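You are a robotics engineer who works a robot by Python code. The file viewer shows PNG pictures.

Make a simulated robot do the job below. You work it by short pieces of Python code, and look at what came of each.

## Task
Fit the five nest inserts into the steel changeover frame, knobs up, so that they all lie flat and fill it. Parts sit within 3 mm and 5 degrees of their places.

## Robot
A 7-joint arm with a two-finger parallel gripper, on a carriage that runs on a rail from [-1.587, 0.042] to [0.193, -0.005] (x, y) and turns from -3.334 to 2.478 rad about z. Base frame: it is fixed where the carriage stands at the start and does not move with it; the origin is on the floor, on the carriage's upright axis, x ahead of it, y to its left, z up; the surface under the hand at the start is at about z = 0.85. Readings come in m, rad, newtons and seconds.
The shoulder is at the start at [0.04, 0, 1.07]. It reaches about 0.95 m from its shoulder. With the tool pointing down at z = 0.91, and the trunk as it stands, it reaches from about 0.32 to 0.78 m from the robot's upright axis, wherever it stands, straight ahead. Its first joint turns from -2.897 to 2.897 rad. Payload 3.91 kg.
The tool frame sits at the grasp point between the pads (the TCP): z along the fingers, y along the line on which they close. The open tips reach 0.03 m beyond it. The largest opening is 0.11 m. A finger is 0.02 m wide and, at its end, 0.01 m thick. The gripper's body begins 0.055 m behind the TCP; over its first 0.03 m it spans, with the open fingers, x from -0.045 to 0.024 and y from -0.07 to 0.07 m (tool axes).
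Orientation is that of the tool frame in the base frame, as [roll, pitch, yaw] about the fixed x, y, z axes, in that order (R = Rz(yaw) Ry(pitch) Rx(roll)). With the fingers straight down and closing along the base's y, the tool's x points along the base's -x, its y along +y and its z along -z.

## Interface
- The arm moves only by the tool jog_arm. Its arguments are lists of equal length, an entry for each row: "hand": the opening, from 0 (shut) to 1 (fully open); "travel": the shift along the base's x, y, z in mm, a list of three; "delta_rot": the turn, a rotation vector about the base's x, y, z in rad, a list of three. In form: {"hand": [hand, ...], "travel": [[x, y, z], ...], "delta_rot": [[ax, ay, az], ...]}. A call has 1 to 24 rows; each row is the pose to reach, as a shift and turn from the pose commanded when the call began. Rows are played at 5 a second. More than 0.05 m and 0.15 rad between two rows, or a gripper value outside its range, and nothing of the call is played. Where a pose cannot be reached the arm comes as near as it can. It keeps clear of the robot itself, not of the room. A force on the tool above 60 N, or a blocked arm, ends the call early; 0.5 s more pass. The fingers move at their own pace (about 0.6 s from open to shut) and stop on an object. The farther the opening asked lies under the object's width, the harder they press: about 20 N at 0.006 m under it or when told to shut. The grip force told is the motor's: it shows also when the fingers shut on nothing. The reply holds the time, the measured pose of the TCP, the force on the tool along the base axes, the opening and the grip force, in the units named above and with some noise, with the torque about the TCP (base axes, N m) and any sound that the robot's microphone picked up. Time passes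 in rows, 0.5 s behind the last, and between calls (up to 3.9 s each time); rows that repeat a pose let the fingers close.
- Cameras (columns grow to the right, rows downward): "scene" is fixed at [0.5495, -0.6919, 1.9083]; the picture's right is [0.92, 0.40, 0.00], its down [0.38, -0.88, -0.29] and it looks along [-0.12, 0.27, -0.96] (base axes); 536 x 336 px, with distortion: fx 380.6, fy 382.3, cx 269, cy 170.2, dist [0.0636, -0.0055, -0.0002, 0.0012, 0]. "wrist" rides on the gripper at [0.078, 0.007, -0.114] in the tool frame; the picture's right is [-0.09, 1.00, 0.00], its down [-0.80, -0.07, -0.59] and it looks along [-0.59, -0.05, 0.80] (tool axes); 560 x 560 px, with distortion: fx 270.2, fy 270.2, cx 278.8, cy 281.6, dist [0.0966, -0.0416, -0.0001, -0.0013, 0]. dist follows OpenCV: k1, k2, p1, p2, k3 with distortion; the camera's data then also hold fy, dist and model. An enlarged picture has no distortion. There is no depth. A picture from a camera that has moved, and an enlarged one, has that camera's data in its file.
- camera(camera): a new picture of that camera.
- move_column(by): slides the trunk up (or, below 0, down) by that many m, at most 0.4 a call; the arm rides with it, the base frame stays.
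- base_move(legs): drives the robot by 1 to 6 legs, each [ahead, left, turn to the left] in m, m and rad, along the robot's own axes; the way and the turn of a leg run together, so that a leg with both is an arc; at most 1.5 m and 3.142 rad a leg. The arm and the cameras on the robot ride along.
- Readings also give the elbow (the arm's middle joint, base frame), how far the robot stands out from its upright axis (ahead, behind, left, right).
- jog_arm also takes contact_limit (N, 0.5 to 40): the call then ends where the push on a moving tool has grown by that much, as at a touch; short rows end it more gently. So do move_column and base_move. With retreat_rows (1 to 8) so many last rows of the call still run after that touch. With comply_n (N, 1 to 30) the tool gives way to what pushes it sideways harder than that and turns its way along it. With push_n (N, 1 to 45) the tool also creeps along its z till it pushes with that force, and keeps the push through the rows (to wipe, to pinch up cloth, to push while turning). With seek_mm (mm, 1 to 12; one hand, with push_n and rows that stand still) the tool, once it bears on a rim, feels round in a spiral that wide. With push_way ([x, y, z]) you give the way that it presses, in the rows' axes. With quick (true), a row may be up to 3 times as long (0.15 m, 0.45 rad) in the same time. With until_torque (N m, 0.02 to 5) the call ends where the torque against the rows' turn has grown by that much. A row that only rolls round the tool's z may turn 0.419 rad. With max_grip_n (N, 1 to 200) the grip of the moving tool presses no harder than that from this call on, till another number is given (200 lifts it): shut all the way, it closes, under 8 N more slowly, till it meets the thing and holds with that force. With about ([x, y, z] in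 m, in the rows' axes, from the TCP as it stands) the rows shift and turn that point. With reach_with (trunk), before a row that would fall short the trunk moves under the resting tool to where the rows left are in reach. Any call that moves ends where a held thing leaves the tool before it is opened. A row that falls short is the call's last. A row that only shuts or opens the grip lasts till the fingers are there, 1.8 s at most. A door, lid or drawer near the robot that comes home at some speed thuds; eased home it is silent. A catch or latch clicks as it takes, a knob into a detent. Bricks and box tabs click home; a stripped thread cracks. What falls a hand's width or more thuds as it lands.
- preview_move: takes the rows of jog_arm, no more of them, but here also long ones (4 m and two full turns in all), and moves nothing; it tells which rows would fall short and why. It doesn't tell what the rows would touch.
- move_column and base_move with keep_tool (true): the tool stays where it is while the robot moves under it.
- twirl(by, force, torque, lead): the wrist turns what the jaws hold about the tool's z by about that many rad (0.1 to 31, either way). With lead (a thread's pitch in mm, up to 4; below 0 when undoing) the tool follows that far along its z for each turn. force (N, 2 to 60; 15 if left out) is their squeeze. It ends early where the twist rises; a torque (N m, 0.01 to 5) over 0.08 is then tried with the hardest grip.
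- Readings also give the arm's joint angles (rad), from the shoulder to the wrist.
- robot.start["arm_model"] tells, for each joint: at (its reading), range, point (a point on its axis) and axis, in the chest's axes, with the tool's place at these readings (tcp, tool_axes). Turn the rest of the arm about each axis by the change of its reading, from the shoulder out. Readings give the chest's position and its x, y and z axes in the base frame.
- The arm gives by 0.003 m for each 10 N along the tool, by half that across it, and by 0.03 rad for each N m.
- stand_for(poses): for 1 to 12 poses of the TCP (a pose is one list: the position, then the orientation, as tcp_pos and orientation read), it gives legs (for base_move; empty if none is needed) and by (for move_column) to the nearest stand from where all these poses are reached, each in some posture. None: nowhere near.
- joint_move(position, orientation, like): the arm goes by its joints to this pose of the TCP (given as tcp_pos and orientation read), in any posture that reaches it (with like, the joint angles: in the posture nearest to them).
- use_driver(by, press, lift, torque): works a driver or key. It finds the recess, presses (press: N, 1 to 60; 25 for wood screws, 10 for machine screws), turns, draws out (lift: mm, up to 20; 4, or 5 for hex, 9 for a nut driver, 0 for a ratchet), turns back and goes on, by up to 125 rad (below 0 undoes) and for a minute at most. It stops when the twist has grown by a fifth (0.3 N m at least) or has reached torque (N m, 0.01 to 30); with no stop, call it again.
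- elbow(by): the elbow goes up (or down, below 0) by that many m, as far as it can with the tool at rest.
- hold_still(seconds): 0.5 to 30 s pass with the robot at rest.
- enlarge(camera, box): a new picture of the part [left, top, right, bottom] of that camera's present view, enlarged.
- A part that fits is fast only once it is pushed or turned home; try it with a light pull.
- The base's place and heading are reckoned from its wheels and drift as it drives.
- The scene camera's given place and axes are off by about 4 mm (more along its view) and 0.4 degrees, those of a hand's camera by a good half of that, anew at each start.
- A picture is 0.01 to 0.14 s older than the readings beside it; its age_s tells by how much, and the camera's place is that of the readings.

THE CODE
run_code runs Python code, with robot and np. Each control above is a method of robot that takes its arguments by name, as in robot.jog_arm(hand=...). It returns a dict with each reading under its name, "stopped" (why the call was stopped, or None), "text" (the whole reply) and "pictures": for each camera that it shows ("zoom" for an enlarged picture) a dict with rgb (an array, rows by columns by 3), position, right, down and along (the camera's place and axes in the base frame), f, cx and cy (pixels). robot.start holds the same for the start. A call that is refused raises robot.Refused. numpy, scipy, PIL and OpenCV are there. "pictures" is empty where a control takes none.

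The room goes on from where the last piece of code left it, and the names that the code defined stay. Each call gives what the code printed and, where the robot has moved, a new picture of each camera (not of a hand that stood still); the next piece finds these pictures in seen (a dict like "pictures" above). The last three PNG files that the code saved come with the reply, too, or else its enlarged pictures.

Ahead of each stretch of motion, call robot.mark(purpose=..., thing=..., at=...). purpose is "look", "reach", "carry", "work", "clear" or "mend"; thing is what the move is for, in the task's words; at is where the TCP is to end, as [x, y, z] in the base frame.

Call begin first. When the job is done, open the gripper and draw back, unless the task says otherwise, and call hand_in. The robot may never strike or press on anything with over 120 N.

Request:
begin()

```text
The code runs in /workdir/runs/start0.
t: 0.0
tcp_pos: [0.0251, -0.4254, 1.1716]
orientation: [-3.141, -0.001, 3.141]
contact_force: [0.7, -0.8, -0.4]
torque: [0.01, 0.04, 0.06]
opening: 0.1103
gripper_force: 0.1
joint angles: [1.34, 0.089, -0.283, 1.782, 0.026, 1.274, -1.63]
elbow: [0.0444, -0.0692, 1.4459]
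trunk travel left (down, up): [-0.515, 0.075]
robot x, y, heading: [-0.0019, 0.001, 0.001]
stands out: [0.406, 1.8, 0.222, 0.495]
chest position: [0.0, -0.0008, 1.0691]
chest axes: [[1.0, 0.0, 0.0], [0.0, 1.0, 0.0], [0.0, 0.0, 1.0]]
at 0 s; pictures: scene, wrist
```

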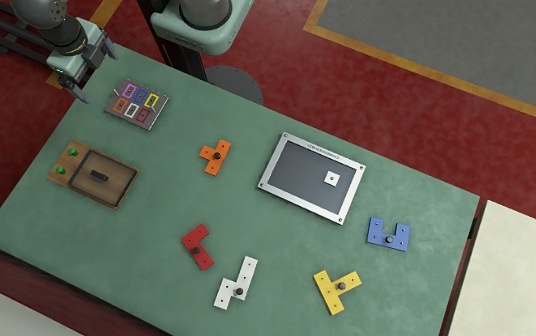

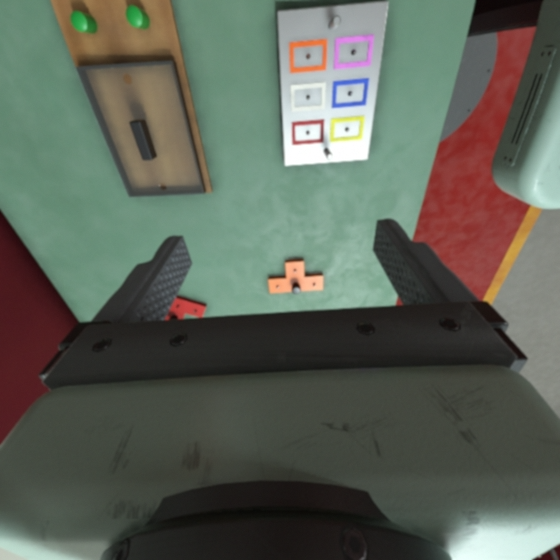

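```python
from PIL import Image
import cv2, json
print({k:v for k,v in robot.start.items() if k not in ('pictures','text')})
for k,p in robot.start['pictures'].items():
    print(k,{a:b for a,b in p.items() if a!='rgb'})
r=robot.enlarge(camera='scene',box=[160,110,430,336])
z0=r['pictures']['zoom']; print(r['text']); print({a:b for a,b in z0.items() if a!='rgb'}, z0['rgb'].shape)
r=robot.enlarge(camera='scene',box=[250,120,375,235])
zf=r['pictures']['zoom']; print({a:b for a,b in zf.items() if a!='rgb'}, zf['rgb'].shape)
```

```text
{'stopped': None, 't': 0.0, 'tcp_pos': [0.0251, -0.4254, 1.1716], 'orientation': [-3.141, -0.001, 3.141], 'contact_force': [0.7, -0.8, -0.4], 'torque': [0.01, 0.04, 0.06], 'opening': 0.1103, 'gripper_force': 0.1, 'joint angles': [1.34, 0.089, -0.283, 1.782, 0.026, 1.274, -1.63], 'elbow': [0.0444, -0.0692, 1.4459], 'trunk travel left (down, up)': [-0.515, 0.075], 'robot x, y, heading': [-0.0019, 0.001, 0.001], 'stands out': [0.406, 1.8, 0.222, 0.495], 'chest position': [0.0, -0.0008, 1.0691], 'chest axes': [[1.0, 0.0, 0.0], [0.0, 1.0, 0.0], [0.0, 0.0, 1.0]], 'arm_model': {'at': [1.33989, 0.08936, -0.28309, 1.78146, 0.02601, 1.27461, -1.62944], 'range': [[-2.86234, 2.86234], [-1.46608, 2.05949], [-2.56563, 2.56563], [0.03491, 2.56563], [-2.86234, 2.86234], [-2.00713, 2.00713], [-3.00197, 3.00197]], 'point': [[0.04, 0.0, -0.16], [0.04, 0.0, 0.0], [0.0423, -0.0099, 0.1135], [0.0458, -0.0706, 0.3752], [0.0396, -0.1917, 0.3777], [0.0259, -0.4254, 0.3063], [0.0259, -0.4254, 0.2363]], 'axis': [[0.0, 0.0, -1.0], [0.9735, 0.2289, 0.0], [0.0204, -0.0868, 0.996], [0.9984, -0.051, -0.0249], [-0.0561, -0.9548, -0.292], [0.9983, -0.0586, -0.0001], [-0.0001, 0.0001, -1.0]], 'slides': [False, False, False, False, False, False, False], 'tcp': [0.0259, -0.4254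, 0.1013], 'tool_axes': [[-1.0, 0.0001, 0.0001], [0.0001, 1.0, 0.0001], [-0.0001, 0.0001, -1.0]]}}
scene {'position': array([ 0.5495, -0.6919,  1.9083]), 'right': array([0.9165, 0.4001, 0.    ]), 'down': array([ 0.3828, -0.8766, -0.2916]), 'along': array([-0.1167,  0.2672, -0.9566]), 'f': 380.6, 'cx': 269.0, 'cy': 170.2, 'fy': 382.3, 'dist': array([ 0.0636, -0.0055, -0.0002,  0.0012,  0.    ]), 'model': 'radial', 'age_s': 0.051}
wrist {'position': array([-0.0526, -0.4164,  1.2858]), 'right': array([ 8.710e-02,  9.962e-01, -2.000e-04]), 'down': array([ 0.8012, -0.0699,  0.5942]), 'along': array([ 0.5919, -0.0519, -0.8044]), 'f': 270.2, 'cx': 278.8, 'cy': 281.6, 'fy': 270.2, 'dist': array([ 0.0966, -0.0416, -0.0001, -0.0013,  0.    ]), 'model': 'radial', 'age_s': 0.049}
1.49 times; it has an f, cx and cy of its own
{'position': array([ 0.5495, -0.6919,  1.9083]), 'right': array([0.9165, 0.4001, 0.    ]), 'down': array([ 0.3828, -0.8766, -0.2916]), 'along': array([-0.1167,  0.2672, -0.9566]), 'f': 566.5, 'cx': 230.3, 'cy': 88.9, 'age_s': 0.051} (332, 536, 3)
{'position': array([ 0.5495, -0.6919,  1.9083]), 'right': array([0.9165, 0.4001, 0.    ]), 'down': array([ 0.3828, -0.8766, -0.2916]), 'along': array([-0.1167,  0.2672, -0.9566]), 'f': 1104.6, 'cx': 142.5, 'cy': 144.8, 'age_s': 0.051} (332, 536, 3)
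at 0 s; pictures: 002_zoom.png, 003_zoom.png
```

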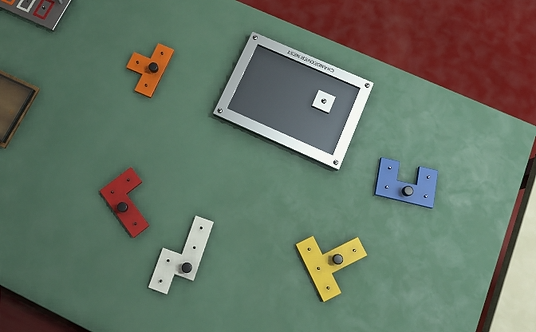

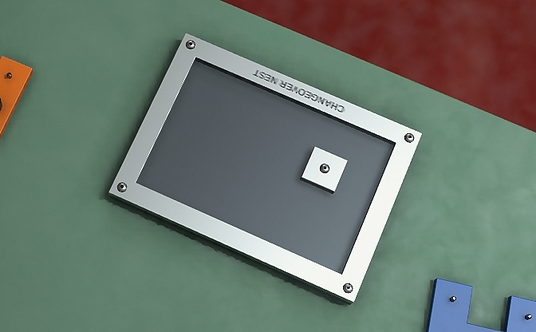

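```python
Z={}
def zoom(name,cx,cy,w=90,cam='scene',h=None):
    if h is None: h=w*336/536
    r=robot.enlarge(camera=cam,box=[cx-w/2,cy-h/2,cx+w/2,cy+h/2])
    Z[name]=r['pictures']['zoom']; print(name,r['text'],Z[name]['f'],Z[name]['rgb'].shape)
    return Z[name]
zoom('orange',215,158,90); zoom('red',198,247,90); zoom('white',236,283,100); zoom('yellow',337,292,90); zoom('blue',388,234,90)
zoom('frame',312,178,160)
ims=[Z[k]['rgb'] for k in ['orange','red','white','yellow','blue','frame']]
def pad(a,h=340,w=540):
    o=np.zeros((h,w,3),np.uint8); o[:a.shape[0],:a.shape[1]]=a; return o
M=np.vstack([np.hstack([pad(a) for a in ims[i:i+2]]) for i in (0,2,4)])
Image.fromarray(M).resize((1620,1530),Image.LANCZOS).save('m.png')
```

```text
orange 5.92 times; it has an f, cx and cy of its own 2252.2 (332, 536, 3)
red 5.93 times; it has an f, cx and cy of its own 2255.4 (332, 536, 3)
white 5.38 times; it has an f, cx and cy of its own 2049.0 (332, 536, 3)
yellow 5.97 times; it has an f, cx and cy of its own 2271.8 (332, 536, 3)
blue 5.93 times; it has an f, cx and cy of its own 2255.4 (332, 536, 3)
frame 3.33 times; it has an f, cx and cy of its own 1268.5 (332, 536, 3)
at 0 s; pictures: m.png
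```

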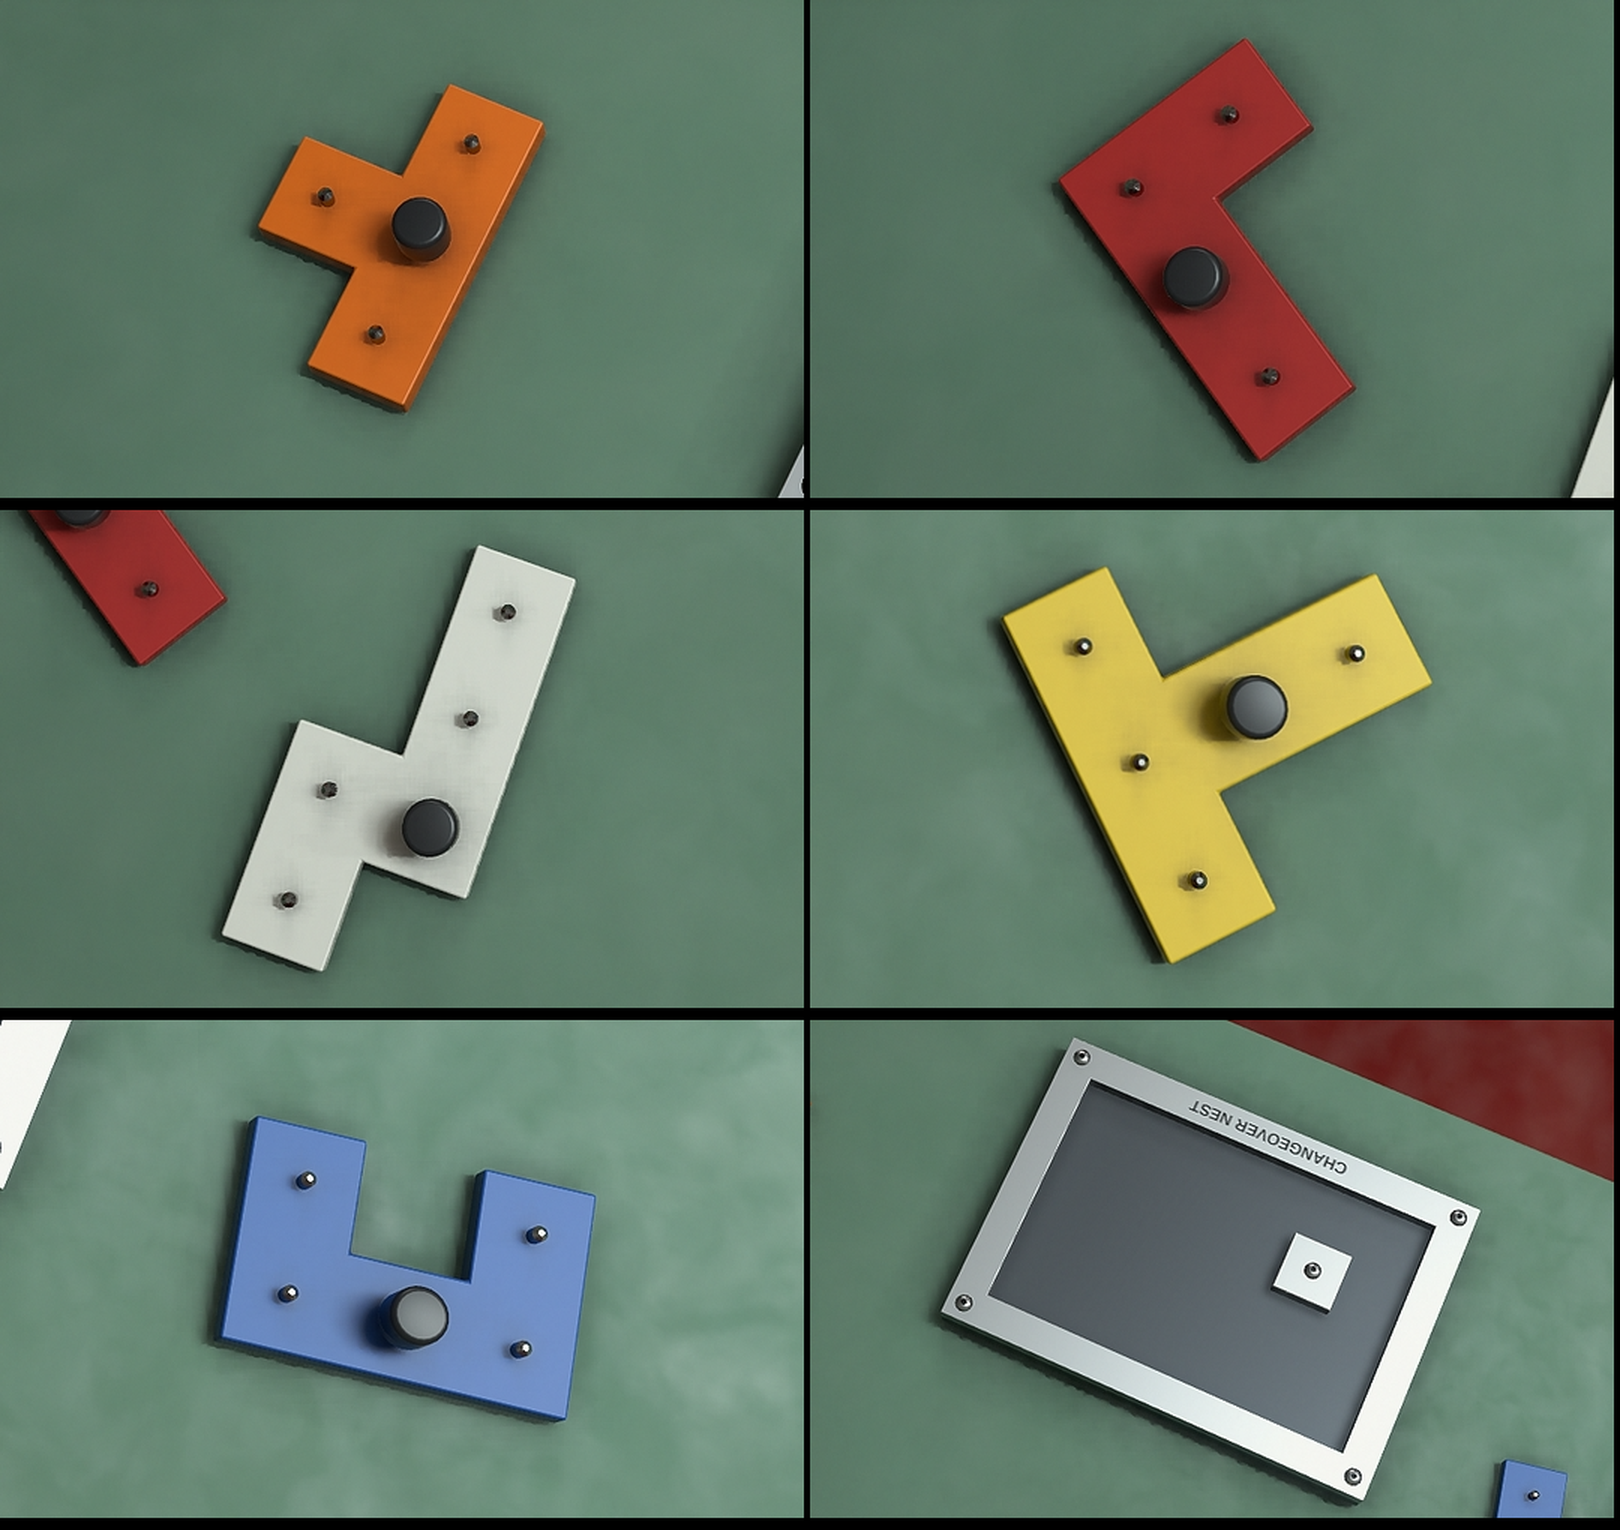

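```python
def ray(p,u,v):
    u=np.asarray(u,float);v=np.asarray(v,float)
    if 'dist' in p and p['dist'] is not None:
        K=np.array([[p['f'],0,p['cx']],[0,p.get('fy',p['f']),p['cy']],[0,0,1]])
        q=cv2.undistortPoints(np.stack([u,v],-1).reshape(-1,1,2),K,np.array(p['dist'],float)).reshape(u.shape+(2,))
        x,y=q[...,0],q[...,1]
    else:
        x=(u-p['cx'])/p['f']; y=(v-p['cy'])/p['f']
    return x[...,None]*np.array(p['right'])+y[...,None]*np.array(p['down'])+np.array(p['along'])
def bp(p,u,v,z):
    d=ray(p,u,v); o=np.array(p['position']); t=(z-o[2])/d[...,2]
    return o+t[...,None]*d
def proj(p,P):
    P=np.asarray(P,float); d=P-np.array(p['position'])
    A=np.linalg.inv(np.array([p['right'],p['down'],p['along']]).T)
    c=d@A.T; x=c[...,0]/c[...,2]; y=c[...,1]/c[...,2]
    if 'dist' in p and p['dist'] is not None:
        k1,k2,p1,p2,k3=p['dist']; r2=x*x+y*y; s=1+k1*r2+k2*r2**2+k3*r2**3
        x,y=x*s+2*p1*x*y+p2*(r2+2*x*x), y*s+p1*(r2+2*y*y)+2*p2*x*y
    return np.stack([p['f']*x+p['cx'],p.get('fy',p['f'])*y+p['cy']],-1)
def rect(p,x0,x1,y0,y1,z,res=0.0005):
    xs=np.arange(x0,x1,res); ys=np.arange(y1,y0,-res)
    X,Y=np.meshgrid(xs,ys); uv=proj(p,np.stack([X,Y,np.full_like(X,z)],-1)).astype(np.float32)
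    return cv2.remap(p['rgb'],uv[...,0],uv[...,1],cv2.INTER_CUBIC)
offs={'orange':(0,0),'red':(540,0),'white':(0,340),'yellow':(540,340),'blue':(0,680),'frame':(540,680)}
cor={'orange':[(451,85),(543,123),(406,404),(308,364),(356,267),(258,227),(306,137),(403,177)],
'red':[(1246,39),(1311,125),(1214,198),(1353,387),(1260,458),(1061,181)],
'white':[(479,545),(575,580),(466,897),(362,860),(322,970),(222,934),(301,720),(403,755)],
'yellow':[(1106,568),(1163,680),(1375,574),(1432,683),(1218,792),(1275,909),(1171,963),(1004,618)],
'blue':[(257,1117),(366,1141),(350,1254),(471,1282),(485,1171),(595,1196),(565,1418),(222,1336)],
'frame':[(1091,1079),(1436,1227),(1343,1452),(988,1296),(1074,1038),(1480,1211),(1363,1499),(941,1311),(1296,1233),(1352,1257),(1329,1309),(1272,1285)]}
for k,c in cor.items():
    c=(np.array(c)+0.5)/1.5-0.5-offs[k]
    P=bp(Z[k],c[:,0],c[:,1],0.86)
    print(k); 
    for i in range(len(P)):
        d=P[(i+1)%len(P)]-P[i]
        print('  ',P[i,:2].round(4),round(np.linalg.norm(d)*1000,1),round(np.degrees(np.arctan2(d[1],d[0])),1))
Image.fromarray(rect(robot.start['pictures']['scene'],-0.2,1.2,-1.0,0.1,0.86,0.001)).save('r.png')
```

```text
orange
   [ 0.2531 -0.3696] 33.8 0.1
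   [ 0.2869 -0.3695] 105.4 -89.6
   [ 0.2877 -0.4749] 35.0 -179.1
   [ 0.2526 -0.4755] 36.0 90.6
   [ 0.2523 -0.4395] 35.6 -179.3
   [ 0.2167 -0.44  ] 34.6 89.3
   [ 0.2171 -0.4054] 35.6 0.3
   [ 0.2527 -0.4052] 35.6 89.4
red
   [ 0.313  -0.6119] 34.2 -27.6
   [ 0.3433 -0.6277] 36.4 -118.6
   [ 0.3259 -0.6596] 72.2 -27.9
   [ 0.3897 -0.6933] 34.1 -118.9
   [ 0.3733 -0.7232] 105.1 152.0
   [ 0.2805 -0.6738] 69.9 62.3
white
   [ 0.4598 -0.6437] 34.1 4.1
   [ 0.4938 -0.6412] 105.7 -85.4
   [ 0.5024 -0.7466] 35.8 -174.9
   [ 0.4667 -0.7498] 35.6 -85.9
   [ 0.4693 -0.7853] 34.4 -174.9
   [ 0.435  -0.7883] 70.3 94.4
   [ 0.4297 -0.7182] 35.5 5.5
   [ 0.4651 -0.7148] 71.4 94.2
yellow
   [ 0.6673 -0.5924] 35.6 -40.6
   [ 0.6943 -0.6156] 71.3 48.7
   [ 0.7414 -0.562 ] 34.5 -41.0
   [ 0.7674 -0.5846] 71.6 -131.1
   [ 0.7203 -0.6386] 35.5 -41.7
   [ 0.7468 -0.6622] 34.2 -131.0
   [ 0.7244 -0.688 ] 106.1 138.7
   [ 0.6448 -0.6179] 34.1 48.5
blue
   [ 0.733  -0.4086] 34.2 10.9
   [ 0.7666 -0.4022] 36.0 -79.2
   [ 0.7733 -0.4376] 37.5 10.3
   [ 0.8102 -0.4308] 35.2 101.0
   [ 0.8035 -0.3963] 34.3 10.5
   [ 0.8372 -0.3901] 69.6 -80.0
   [ 0.8493 -0.4587] 105.5 -170.0
   [ 0.7454 -0.4771] 69.6 100.3
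frame
   [ 0.4338 -0.2919] 217.6 -1.2
   [ 0.6514 -0.2966] 144.2 -91.2
   [ 0.6484 -0.4408] 217.0 179.2
   [ 0.4313 -0.4376] 166.5 95.8
   [ 0.4144 -0.2719] 257.0 -1.2
   [ 0.6714 -0.2773] 183.6 -91.2
   [ 0.6677 -0.4609] 257.4 179.0
   [ 0.4104 -0.4564] 209.2 36.4
   [ 0.5788 -0.3323] 34.6 -1.0
   [ 0.6134 -0.3329] 34.1 -92.0
   [ 0.6122 -0.367 ] 34.8 179.6
   [ 0.5773 -0.3668] 161.9 152.5
at 0 s; pictures: r.png
```

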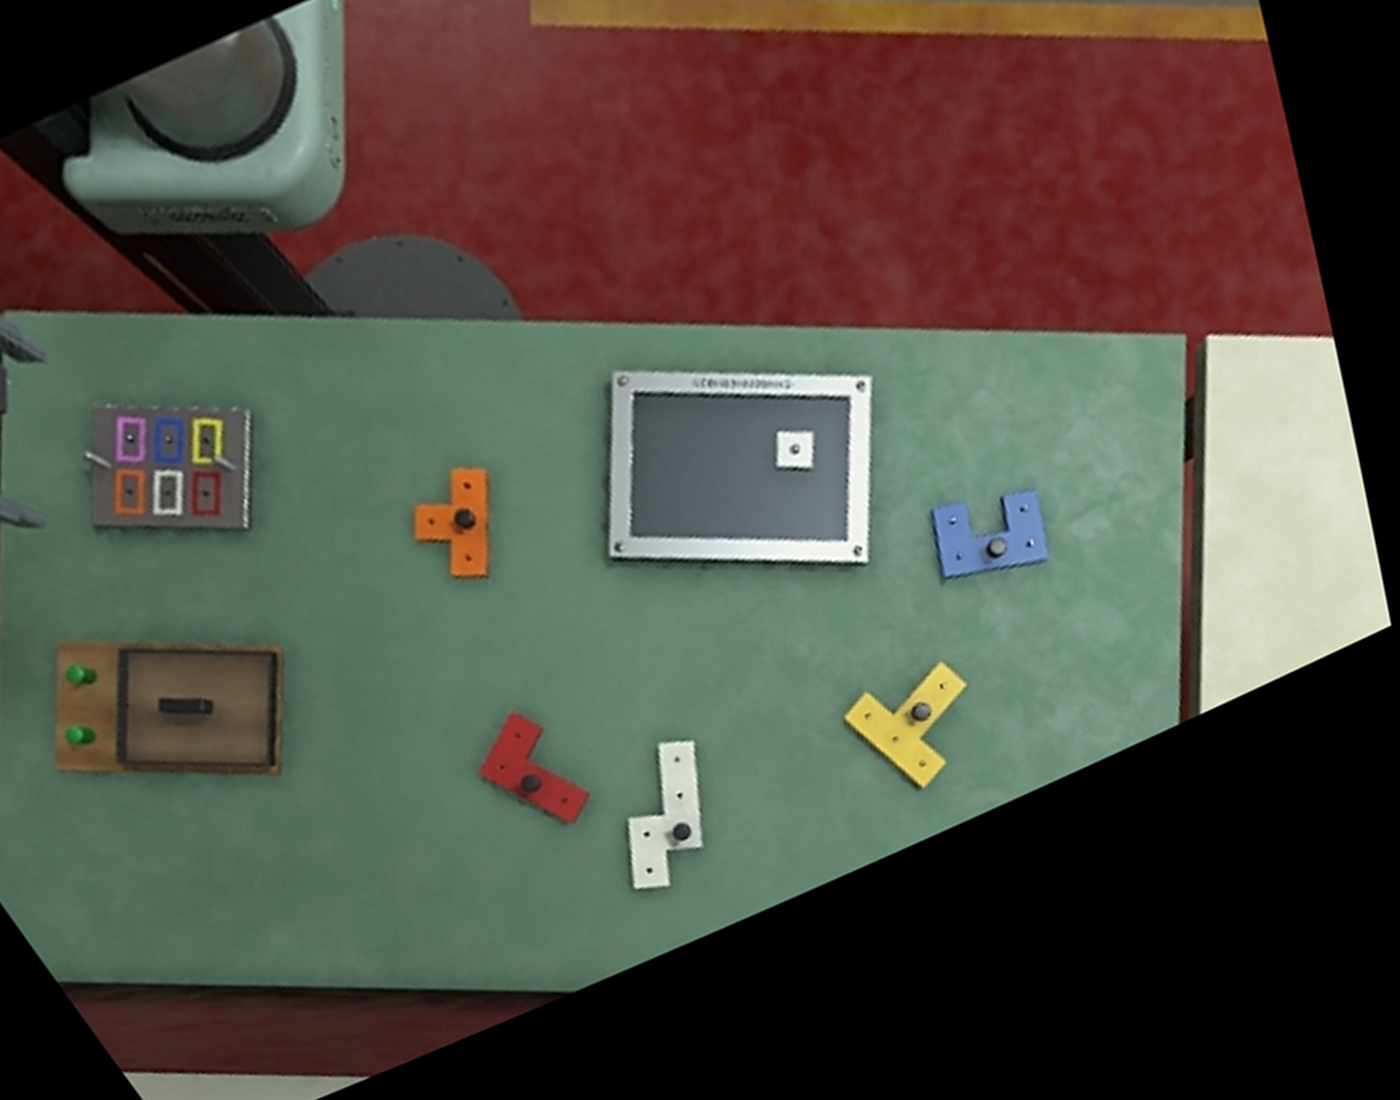

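```python
# cells relative to knob cell, in piece frame; th = piece frame angle in base (deg)
PC={'orange':([(0,0),(0,1),(0,-1),(-1,0)],0.3),
'red':([(0,0),(1,0),(-1,0),(-1,1)],-28.0),
'white':([(0,0),(0,1),(0,2),(-1,0),(-1,-1)],4.5),
'yellow':([(0,0),(0,1),(0,-1),(-1,-1),(1,-1)],-41.2),
'blue':([(0,0),(-1,0),(1,0),(-1,1),(1,1)],10.3)}
def rot(c,k):
    for _ in range(k%4): c=[(-y,x) for x,y in c]
    return c
free={(i,j) for i in range(6) for j in range(4)}-{(4,2)}
sols=[]
def solve(names,free,cur):
    if not names: sols.append(dict(cur)); return
    n=names[0]
    for k in range(4):
        for (i,j) in free:
            s={(i+x,j+y) for x,y in rot(PC[n][0],k)}
            if s<=free: solve(names[1:],free-s,cur+[(n,(i,j,k))])
solve(list(PC),free,[])
for s in sols:
    print(s); g=[['#']*6 for _ in range(4)]
    for n,(i,j,k) in s.items():
        for x,y in rot(PC[n][0],k): g[j+y][i+x]=n[0].upper() if (x,y)==(0,0) else n[0]
    print('\n'.join(' '.join(r) for r in g[::-1]))
kn={'orange':(0.270,-0.4223),'red':(0.335,-0.683),'white':(0.4835,-0.731),'yellow':(0.719,-0.6135),'blue':(0.7945,-0.451)}
poses=[[x,y,0.90,np.pi,0,np.pi] for x,y in kn.values()]+[[x,y,0.98,np.pi,0,np.pi] for x,y in kn.values()]+[[0.45,-0.31,0.9,np.pi,0,np.pi]]
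print(robot.stand_for(poses=poses)['text'])
r=robot.enlarge(camera='wrist',box=[250,235,343,328]); zw0=r['pictures']['zoom']
r=robot.enlarge(camera='wrist',box=[100,130,470,500]); zw1=r['pictures']['zoom']
```

```text
{'orange': (1, 0, 3), 'red': (2, 3, 2), 'white': (3, 0, 3), 'yellow': (1, 2, 3), 'blue': (5, 2, 1)}
y r R r b b
y Y y r # B
y o w w b b
o O o W w w
legs: None
by: None
at 0 s; pictures: scene, wrist, 011_zoom.png, 012_zoom.png
```

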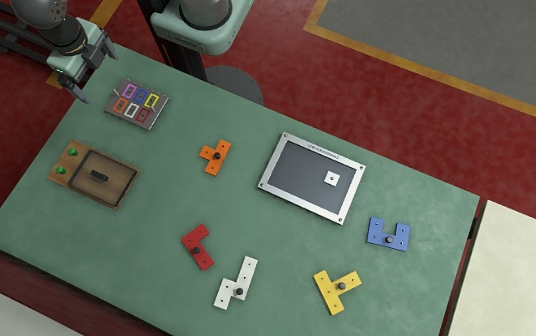

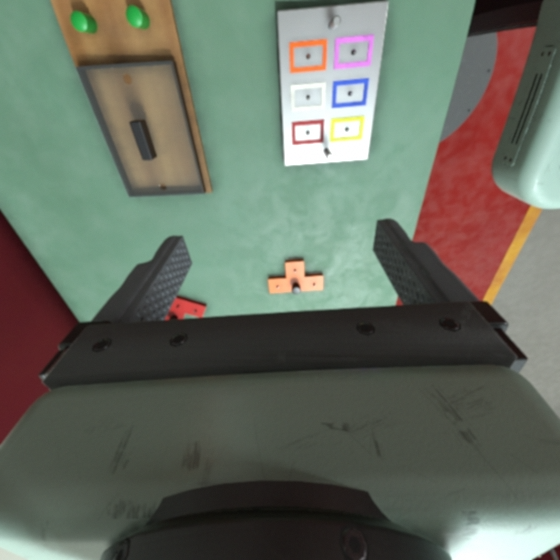

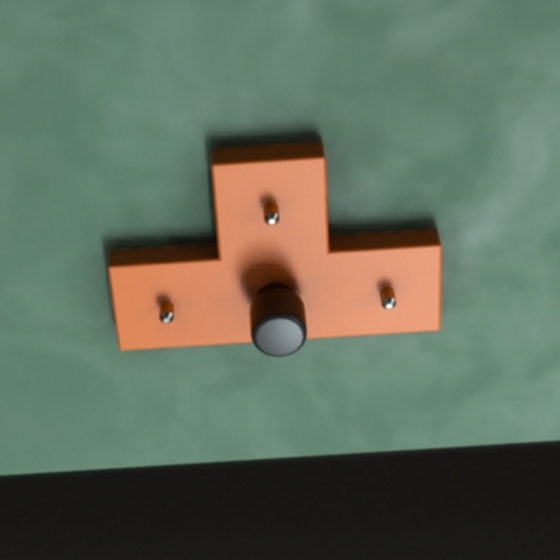

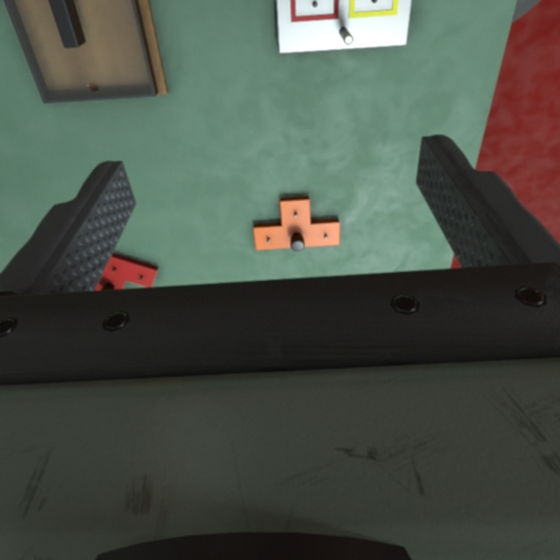

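```python
def tri(obs):
    A=np.zeros((3,3));b=np.zeros(3)
    for p,(u,v) in obs:
        d=ray(p,u,v); d/=np.linalg.norm(d); M=np.eye(3)-np.outer(d,d); A+=M; b+=M@np.array(p['position'])
    X=np.linalg.solve(A,b); return X,[ (proj(p,X)-uv).round(1) for p,uv in obs]
wc=[(441,245),(439,330),(121,350),(110,267),(219,259),(213,165),(323,156),(329,252)]
sc=(np.array(cor['orange'])+0.5)/1.5-0.5
for a,b in zip(wc,sc):
    X,e=tri([(zw0,a),(Z['orange'],b)]); print(X.round(4),e)
print('knob',tri([(zw0,(279,335)),(Z['orange'],((419+.5)/1.5-.5,(222+.5)/1.5-.5))]))
for z in (0.855,0.858,0.86,0.862,0.865):
    P=bp(zw0,*np.array(wc).T,z); print(z,(np.linalg.norm(np.roll(P,-1,0)-P,axis=1)*1000).round(1),P.mean(0).round(4))
def height(p,uvtop,uvbot,ztop=None,zbot=None):
    if ztop is not None:
        X=bp(p,*uvtop,ztop); uv=uvbot
    else:
        X=bp(p,*uvbot,zbot); uv=uvtop
    hs=np.arange(-0.05,0.05,0.0001); e=np.linalg.norm(proj(p,X+hs[:,None]*[0,0,1])-uv,axis=1); return hs[e.argmin()],e.min()
print('thick',height(zw0,(323,156),(322,141),ztop=0.86))
print('knob',height(zw0,(279,335),(277,301),zbot=0.86))
print('pin',height(zw0,(272,218),(271,207),zbot=0.86))
print('knob d',np.linalg.norm(bp(zw0,252,335,0.882)-bp(zw0,306,335,0.882)))
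for n,(x,y) in kn.items():
    for yaw in (np.pi,np.pi/2):
        print(n,yaw,robot.stand_for(poses=[[x,y,0.90,np.pi,0,yaw],[x,y,0.95,np.pi,0,yaw]])['text'].replace('\n',' '))
```

```text
[ 0.2532 -0.3632  0.8586] [array([-17.9,  -3.7]), array([ 6.1, -9.8])]
[ 0.2872 -0.3635  0.8594] [array([-16.9,  -3.6]), array([ 6. , -9.7])]
[ 0.2883 -0.4692  0.8571] [array([-15.1,  -3.7]), array([ 7.1, -8.2])]
[ 0.2534 -0.4695  0.8573] [array([-16.9,  -4.2]), array([ 7.8, -8.6])]
[ 0.2529 -0.4338  0.8581] [array([-16.1,  -3.8]), array([ 6.8, -8.5])]
[ 0.2172 -0.4336  0.8575] [array([-18.3,  -4.4]), array([ 7.6, -9.1])]
[ 0.2171 -0.3992  0.8574] [array([-17.3,  -3.9]), array([ 6.5, -8.8])]
[ 0.253  -0.3989  0.8582] [array([-17.7,  -4. ]), array([ 6.8, -9.5])]
knob (array([ 0.27010925, -0.41641492,  0.87772992]), [array([-16.7,  -3.9]), array([ 6.7, -9.1])])
0.855 [ 35.  107.3  34.9  35.7  36.2  34.3  36.8  36.1] [ 0.2569 -0.4109  0.855 ]
0.858 [ 34.8 106.6  34.6  35.4  35.9  34.1  36.6  35.9] [ 0.2548 -0.4109  0.858 ]
0.86 [ 34.6 106.1  34.5  35.2  35.8  33.9  36.4  35.7] [ 0.2534 -0.4109  0.86  ]
0.862 [ 34.5 105.6  34.3  35.1  35.6  33.7  36.2  35.6] [ 0.2519 -0.411   0.862 ]
0.865 [ 34.2 104.8  34.1  34.8  35.4  33.5  36.   35.3] [ 0.2498 -0.411   0.865 ]
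thick (np.float64(-0.00869999999999882), np.float64(1.0552437173067992))
knob (np.float64(0.017900000000001942), np.float64(0.8478494348615395))
pin (np.float64(0.006100000000001604), np.float64(0.08582531633804236))
knob d 0.017037763360757106
orange 3.141592653589793 legs: [] by: 0.0
orange 1.5707963267948966 legs: [] by: 0.0
red 3.141592653589793 legs: [[0.1973, -0.0052, 0.0], [0.0, 0.0, -0.262]] by: 0.0
red 1.5707963267948966 legs: [[0.1973, -0.0052, 0.0], [0.0, 0.0, -0.262]] by: 0.0
white 3.141592653589793 legs: None by: None
white 1.5707963267948966 legs: None by: None
yellow 3.141592653589793 legs: None by: None
yellow 1.5707963267948966 legs: None by: None
blue 3.141592653589793 legs: None by: None
blue 1.5707963267948966 legs: None by: None
at 0 s; pictures: scene, wrist
```

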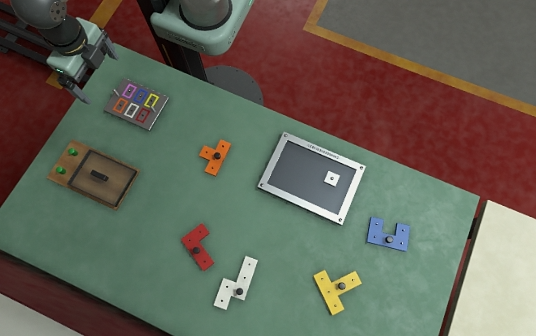

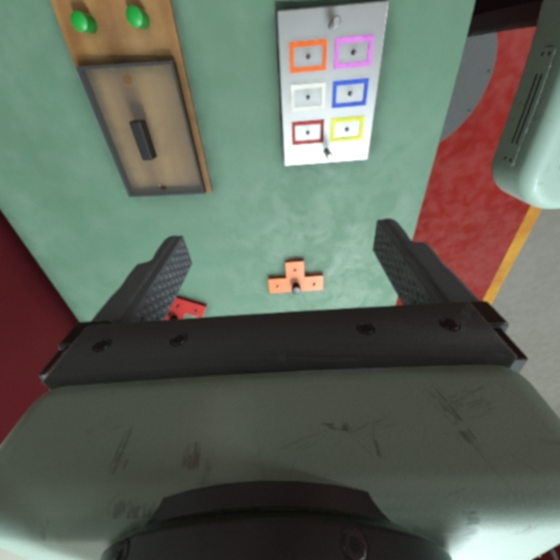

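```python
from scipy.spatial.transform import Rotation as Rot, Slerp
from scipy.optimize import least_squares
am=robot.start['arm_model']
AT=np.array(am['at']);PT=np.array(am['point']);AX=np.array(am['axis']);AX/=np.linalg.norm(AX,axis=1)[:,None];RG=np.array(am['range'])
def fk(q,allp=False):
    R=np.eye(3);t=np.zeros(3);ps=[]
    for i in range(7):
        ps.append(R@PT[i]+t)
        Ri=Rot.from_rotvec(AX[i]*(q[i]-AT[i])).as_matrix()
        t=t+R@(PT[i]-Ri@PT[i]);R=R@Ri
    out=(R@np.array(am['tcp'])+t,R@np.array(am['tool_axes']).T)
    return out+(np.array(ps),) if allp else out
for q4 in (0.035,0.1,0.2,0.3,0.4,0.5,0.6,0.7,0.8,0.9,1.0,1.1):
    q=AT.copy();q[3]=q4;ps=fk(q,True)[2];print(q4,np.linalg.norm(ps[5]-ps[1]).round(4))
a=robot.enlarge(camera='scene',box=[110,0,290,113])['pictures']['zoom']
b=robot.enlarge(camera='wrist',box=[320,0,560,240])['pictures']['zoom']
```

```text
0.035 0.7412
0.1 0.7428
0.2 0.7438
0.3 0.7429
0.4 0.7402
0.5 0.7357
0.6 0.7293
0.7 0.7211
0.8 0.711
0.9 0.6993
1.0 0.6857
1.1 0.6705
at 0 s; pictures: 025_zoom.png, 026_zoom.png
```

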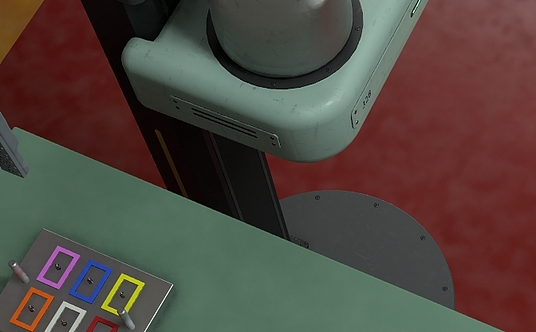

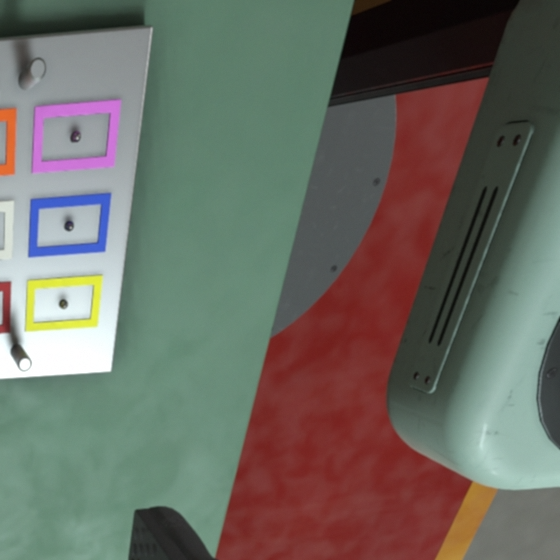

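```python
robot.mark(purpose='reach',thing='orange nest insert',at=[0.215,-0.431,1.17])
r=robot.base_move(legs=[[0.19,-0.005,0]])
print(r['text']); last=r
print(r['pictures'].keys())
```

```text
t: 1.7
tcp_pos: [0.2185, -0.4302, 1.1709]
orientation: [3.141, 0.001, -3.138]
contact_force: [0.1, 0.4, -0.4]
torque: [0.03, 0.01, 0.01]
opening: 0.1103
gripper_force: 0.0
joint angles: [1.34, 0.089, -0.283, 1.782, 0.026, 1.274, -1.628]
elbow: [0.2357, -0.0739, 1.4429]
trunk travel left (down, up): [-0.515, 0.075]
robot x, y, heading: [0.191, -0.0043, 0.003]
stands out: [0.215, 1.991, 0.222, 0.496]
chest position: [0.1912, -0.0042, 1.0696]
chest axes: [[1.0, 0.0034, -0.0001], [-0.0034, 1.0, 0.0003], [0.0001, -0.0003, 1.0]]
dict_keys([])
at 2 s; pictures: scene, wrist
```

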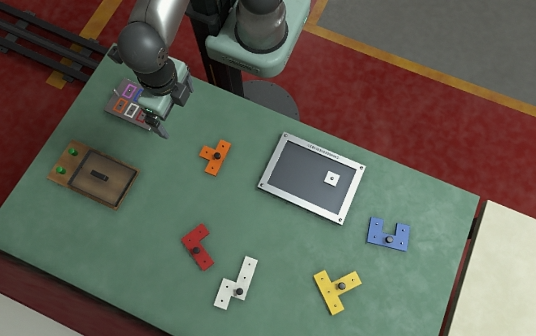

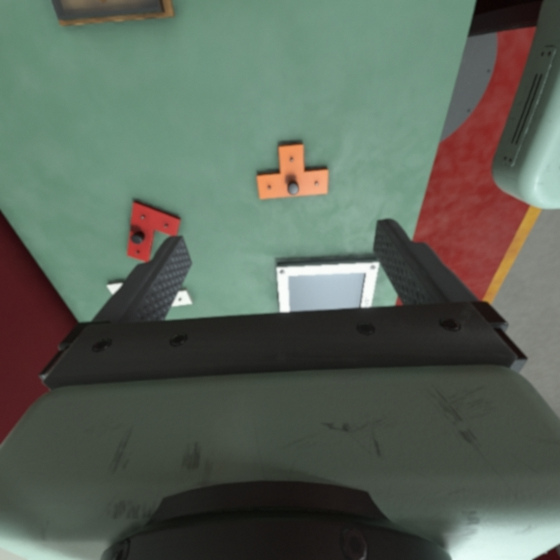

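```python
for i in range(5):
    r=robot.camera(camera='wrist'); p=r['pictures']['wrist']; print(p['position'],p['right'],p['along'])
print(r.keys(), r['text'])
def wz(cx,cy,w):
    x0=min(max(cx-w/2,0),560-w);y0=min(max(cy-w/2,0),560-w)
    return robot.enlarge(camera='wrist',box=[float(x0),float(y0),float(x0+w),float(y0+w)])['pictures']['zoom']
V1={'orange':wz(292,172,100),'frame':wz(328,285,130),'red':wz(153,230,100)}
for p in V1.values(): print(p['position'],p['right'],p['along'],p['f'],p['cx'],p['cy'])
```

```text
[ 0.1391 -0.4218  1.2853] [8.540e-02 9.963e-01 1.000e-04] [ 0.5917 -0.0507 -0.8046]
[ 0.1391 -0.4218  1.2853] [8.540e-02 9.963e-01 1.000e-04] [ 0.5917 -0.0507 -0.8046]
[ 0.1391 -0.4218  1.2853] [8.540e-02 9.963e-01 1.000e-04] [ 0.5917 -0.0507 -0.8046]
[ 0.1391 -0.4218  1.2853] [8.540e-02 9.963e-01 1.000e-04] [ 0.5917 -0.0507 -0.8046]
[ 0.1391 -0.4218  1.2853] [8.540e-02 9.963e-01 1.000e-04] [ 0.5917 -0.0507 -0.8046]
dict_keys(['stopped', 'text', 'taken', 'pictures']) taken
[ 0.1391 -0.4218  1.2853] [8.540e-02 9.963e-01 1.000e-04] [ 0.5917 -0.0507 -0.8046] 1524.0 206.2 884.4
[ 0.1391 -0.4218  1.2853] [8.540e-02 9.963e-01 1.000e-04] [ 0.5917 -0.0507 -0.8046] 1170.8 70.0 265.4
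[ 0.1391 -0.4218  1.2853] [8.540e-02 9.963e-01 1.000e-04] [ 0.5917 -0.0507 -0.8046] 1541.3 976.5 568.6
at 2 s; pictures: 034_zoom.png, 035_zoom.png, 036_zoom.png
```

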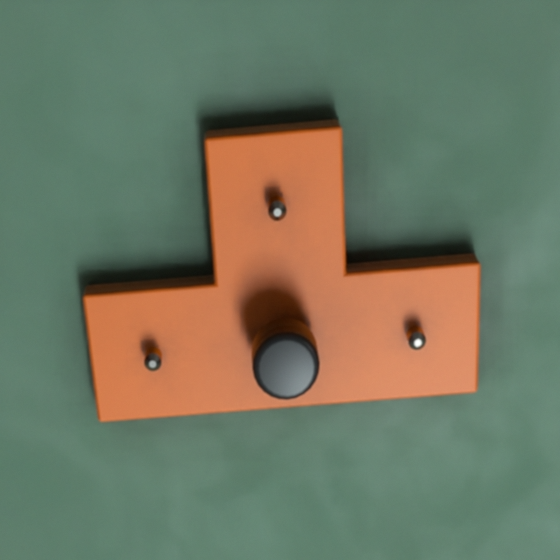

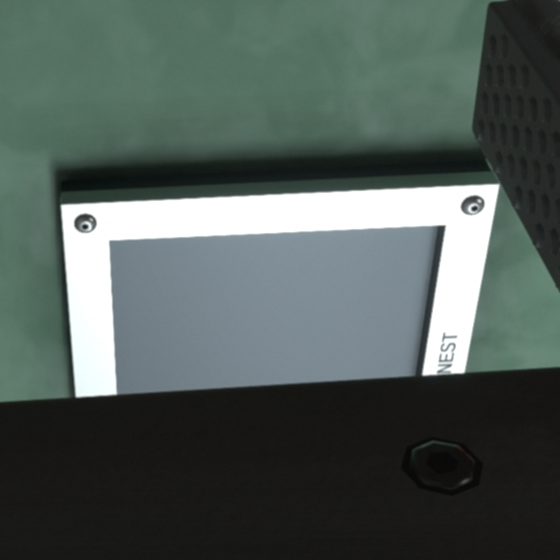

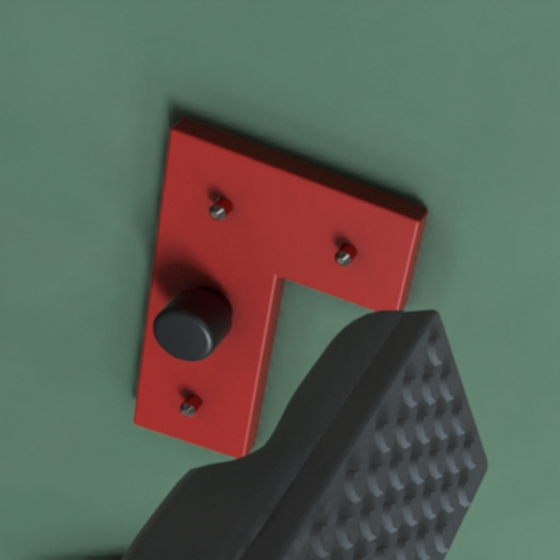

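```python
wc1=[(479,264),(476,391),(101,421),(85,296),(217,285),(207,139),(340,127),(346,275)]
for a,b in zip(wc,wc1):
    X,e=tri([(zw0,a),(V1['orange'],b)]); print(X.round(4),e)
print('knob',tri([(zw0,(279,335)),(V1['orange'],(286,366))]))
P=bp(V1['orange'],*np.array(wc1).T,0.86); print((np.linalg.norm(np.roll(P,-1,0)-P,axis=1)*1000).round(1))
print('knob d',np.linalg.norm(bp(V1['orange'],253,366,0.879)-bp(V1['orange'],319,366,0.879)))
print('frame h',height(V1['frame'],(62,205),(62,181),ztop=0.864), 'depth',height(V1['frame'],(444,226),(438,213),ztop=0.864))
P=bp(V1['frame'],*np.array([(110,240),(444,226),(499,184),(62,205)]).T,0.864);print(P,np.linalg.norm(P[0]-P[1]),np.linalg.norm(P[2]-P[3]))
def RPY(o): return Rot.from_euler('xyz',o).as_matrix()
def camR(p):
    U,_,Vt=np.linalg.svd(np.array([p['right'],p['down'],p['along']]).T); return U@Vt
for rr,p in ((robot.start,zw0),(last,V1['orange'])):
    R=RPY(rr['orientation']); print(R.T@(p['position']-rr['tcp_pos'])); print((R.T@camR(p)).T.round(4))
a=wz(170,265,100); b=wz(395,245,100); Vf0=(a,b)
```

```text
[ 0.2527 -0.3584  0.8619] [array([-1.5, -0.1]), array([ 1.8, -0. ])]
[ 0.2862 -0.3588  0.8631] [array([-1.2, -0.1]), array([ 1.4, -0. ])]
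[ 0.2858 -0.4639  0.8629] [array([-0.6,  0.1]), array([ 0.7, -0.1])]
[ 0.2517 -0.4638  0.8627] [array([-0.7,  0.1]), array([ 0.9, -0.1])]
[ 0.2521 -0.4286  0.862 ] [array([ 0., -0.]), array([-0.,  0.])]
[ 0.2162 -0.4281  0.8623] [array([-0.5,  0. ]), array([ 0.6, -0. ])]
[ 0.2165 -0.3943  0.8614] [array([-0.5,  0. ]), array([ 0.6, -0. ])]
[ 0.2525 -0.3938  0.8617] [array([-1.,  0.]), array([ 1.2, -0.1])]
knob (array([ 0.2686982 , -0.41155055,  0.8820438 ]), [array([-0.9,  0. ]), array([ 1.1, -0.1])])
[ 34.1 105.7  34.4  35.7  35.9  33.9  36.2  35.4]
knob d 0.017479918630574832
frame h (np.float64(-0.019299999999999123), np.float64(0.23881194516378657)) depth (np.float64(-0.010199999999998863), np.float64(0.09524670212328476))
[[ 0.43658165 -0.42961877  0.864     ]
 [ 0.44157999 -0.28391146  0.864     ]
 [ 0.42163793 -0.26284423  0.864     ]
 [ 0.41640309 -0.44901971  0.864     ]] 0.14579301197653088 0.18624905816437215
[ 0.07781948  0.00888631 -0.11412752]
[[-8.650e-02  9.963e-01 -5.000e-04]
 [-8.007e-01 -6.980e-02 -5.949e-01]
 [-5.928e-01 -5.110e-02  8.038e-01]]
[ 0.07925487  0.00875305 -0.11447414]
[[-8.900e-02  9.960e-01  6.000e-04]
 [-8.020e-01 -7.130e-02 -5.931e-01]
 [-5.907e-01 -5.330e-02  8.052e-01]]
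at 2 s; pictures: 037_zoom.png, 038_zoom.png
```

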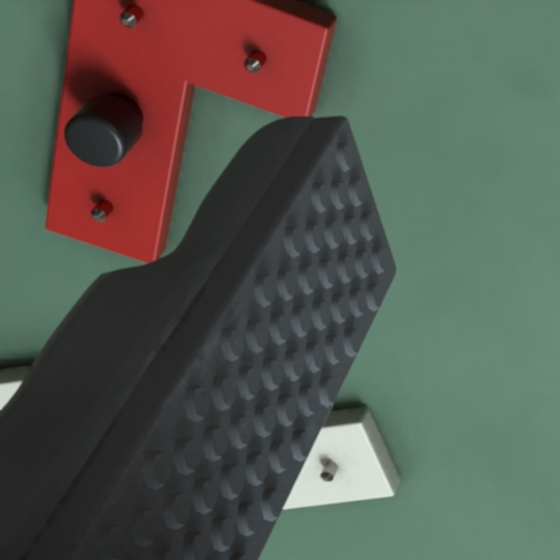

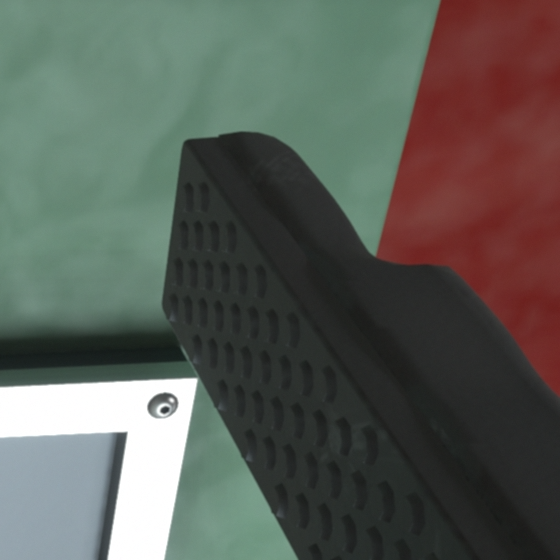

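```python
Rtc0=camR({'right':[-0.0877,0.9962,0],'down':[-0.8013,-0.0705,-0.594],'along':[-0.5918,-0.0522,0.8045]}); ttc0=np.array([0.078,0.007,-0.114])
def withpose(p,t,R):
    q=dict(p); q['position']=np.array(t); q['right'],q['down'],q['along']=R.T; return q
for p,uvs in ((Vf0[0],[(346,117),(397,268),(262,555),(40,520)]),(Vf0[1],[(184,140),(162,308),(301,555),(480,555)])):
    q=withpose(p,ttc0,Rtc0)
    for uv in uvs:
        d=ray(q,*uv); y=0.055*np.sign(d[1]); print((ttc0+d*(y-ttc0[1])/d[1]).round(4), bp(q,*uv,0.03).round(4))
```

```text
[ 0.0099 -0.055   0.0301] [ 0.0099 -0.055   0.03  ]
[-0.0091 -0.055   0.0305] [-0.0088 -0.0548  0.03  ]
[-0.0092 -0.055  -0.016 ] [-0.0501 -0.0841  0.03  ]
[ 0.0146 -0.055  -0.0377] [-0.0417 -0.1101  0.03  ]
[0.0116 0.055  0.0266] [0.01   0.0562 0.03  ]
[-0.0073  0.055   0.0265] [-0.0094  0.0562  0.03  ]
[-0.0069  0.055  -0.0151] [-0.0456  0.0769  0.03  ]
[ 0.0121  0.055  -0.0384] [-0.0474  0.0984  0.03  ]
at 2 s; pictures: none, as the robot has not moved
```

```python
def Rz(d): return Rot.from_euler('z',d,degrees=True).as_matrix()
def Rtool(yaw,lean=0):  # yaw: direction of tool x (camera side); lean: fingers tip away from the camera side
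    return Rz(yaw)@np.diag([1.,-1,-1])@Rot.from_euler('y',-lean,degrees=True).as_matrix()
cmd={'P':np.array([0.2177,-0.4300,1.1709]),'R':Rtool(180.1),'h':1.0}
LOG=[]
def rows_of(poses):
    return dict(hand=[float(h) for _,_,h in poses],travel=[[float(v) for v in (P-cmd['P'])*1000] for P,_,_ in poses],
                delta_rot=[[float(v) for v in Rot.from_matrix(R@cmd['R'].T).as_rotvec()] for _,R,_ in poses])
def play(poses,**kw):
    global last
    r=robot.jog_arm(**rows_of(poses),**kw); last=r
    cmd['P'],cmd['R'],cmd['h']=np.array(poses[-1][0]),poses[-1][1],poses[-1][2]
    if r['stopped']:
        cmd['P']=np.array(r['tcp_pos'])
    LOG.append((dict(cmd),r))
    print({k:r[k] for k in ('stopped','t','tcp_pos','orientation','contact_force','torque','opening','gripper_force','joint angles')},'cmd',cmd['P'].round(4))
    ex=[l for l in r['text'].split('\n') if l.split(':')[0] not in robot.start]
    if ex: print(ex)
    return r
def path(pts,R1,h1=None,n=None,rspan=(0,1),hspan=(0,0.7),vmax=0.042,wmax=0.135,blend=0.02):
    pts=np.array([cmd['P']]+[np.array(p,float) for p in pts]); h1=cmd['h'] if h1 is None else h1
    dense=[pts[0]]
    for i in range(1,len(pts)-1):
        a,b,c=pts[i-1:i+2]; la,lc=np.linalg.norm(a-b),np.linalg.norm(c-b)
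        A=b+(a-b)/la*min(blend,la*0.5);C=b+(c-b)/lc*min(blend*2,lc*0.5)
        dense+=[(1-t)**2*A+2*t*(1-t)*b+t*t*C for t in np.linspace(0,1,12)]
    dense=np.array(dense+[pts[-1]]); s=np.r_[0,np.cumsum(np.linalg.norm(np.diff(dense,axis=0),axis=1))]
    rv=Rot.from_matrix(R1@cmd['R'].T).as_rotvec()
    def make(n):
        w=np.minimum(1,np.minimum(np.arange(1,n+1)-0.3,np.arange(n,0,-1)-0.3)/2.5); u=np.cumsum(w)/w.sum(); out=[]
        for x in u:
            P=np.array([np.interp(x*s[-1],s,dense[:,k]) for k in range(3)])
            fr=np.clip((x-rspan[0])/(rspan[1]-rspan[0]),0,1); fh=np.clip((x-hspan[0])/(hspan[1]-hspan[0]),0,1)
            out.append((P,Rot.from_rotvec(rv*fr).as_matrix()@cmd['R'],cmd['h']+(h1-cmd['h'])*fh))
        return out,w.max()/w.sum()
    if n: return make(n)[0]
    for n in range(2,60):
        out,m=make(n)
        if m*s[-1]<=vmax and m*np.linalg.norm(rv)/(rspan[1]-rspan[0])<=wmax: return out
HO=0.33
ps=path([[0.2687,-0.4116,0.935]],Rtool(180),HO); print(len(ps))
robot.mark(purpose='reach',thing='orange nest insert',at=[0.2687,-0.4116,0.895])
r=play(ps)
p=r['pictures']['wrist']; print(p['position'],p['right'],p['along'])
```

```text
8
{'stopped': None, 't': 4.3, 'tcp_pos': [0.2697, -0.4119, 0.9358], 'orientation': [3.138, -0.001, -3.138], 'contact_force': [0.7, -0.2, 0.0], 'torque': [0.02, -0.02, -0.02], 'opening': 0.0361, 'gripper_force': 0.1, 'joint angles': [1.283, 0.37, -0.227, 2.159, 0.138, 0.628, -1.606]} cmd [ 0.2687 -0.4116  0.935 ]
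["joints allow a turn about the tool's z of: [5.411, -2.269]"]
Traceback (most recent call last):
  File "code11", line 45, in <module>
    p=r['pictures']['wrist']; print(p['position'],p['right'],p['along'])
      ~~~~~~~~~~~~~^^^^^^^^^
KeyError: 'wrist'
at 4 s; pictures: scene, wrist
```

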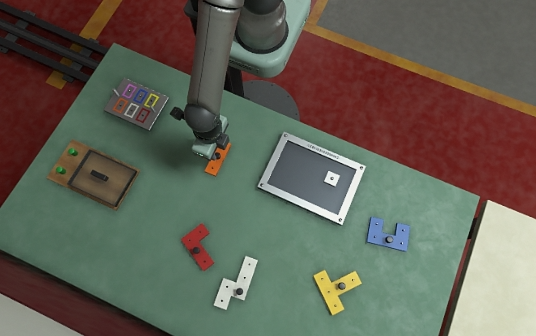

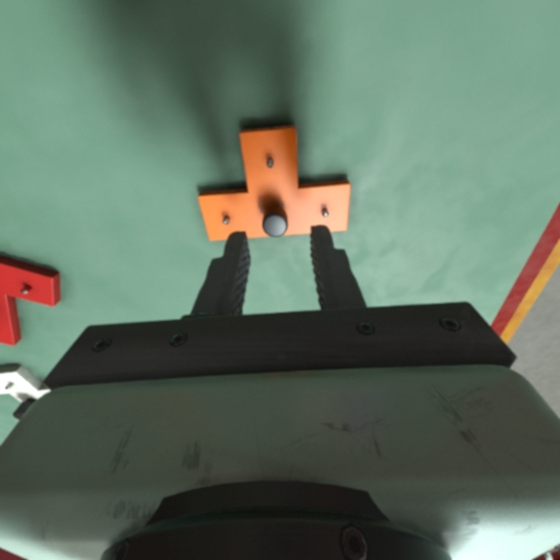

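```python
V2=wz(275,205,180); print(V2['position'],V2['right'],V2['along'])
def toolpose(p):
    R=camR(p)@Rtc0.T; return p['position']-R@ttc0,R
for p in (zw0,V1['orange'],V2):
    t,R=toolpose(p); print(t.round(4),Rot.from_matrix(R).as_euler('xyz').round(4))
Image.fromarray(V2['rgb']).resize((1120,1120),Image.BICUBIC).save('a.png')
```

```text
[ 0.1907 -0.4043  1.0491] [0.0853 0.9963 0.0027] [ 0.5917 -0.0485 -0.8048]
[ 0.0254 -0.4234  1.1718] [-3.1414e+00  2.0000e-04 -3.1410e+00]
[ 0.2171 -0.4286  1.1713] [ 3.1415e+00 -3.0000e-04 -3.1393e+00]
[ 0.2687 -0.4108  0.9351] [ 3.1388e+00 -3.0000e-04 -3.1392e+00]
at 4 s; pictures: a.png
```

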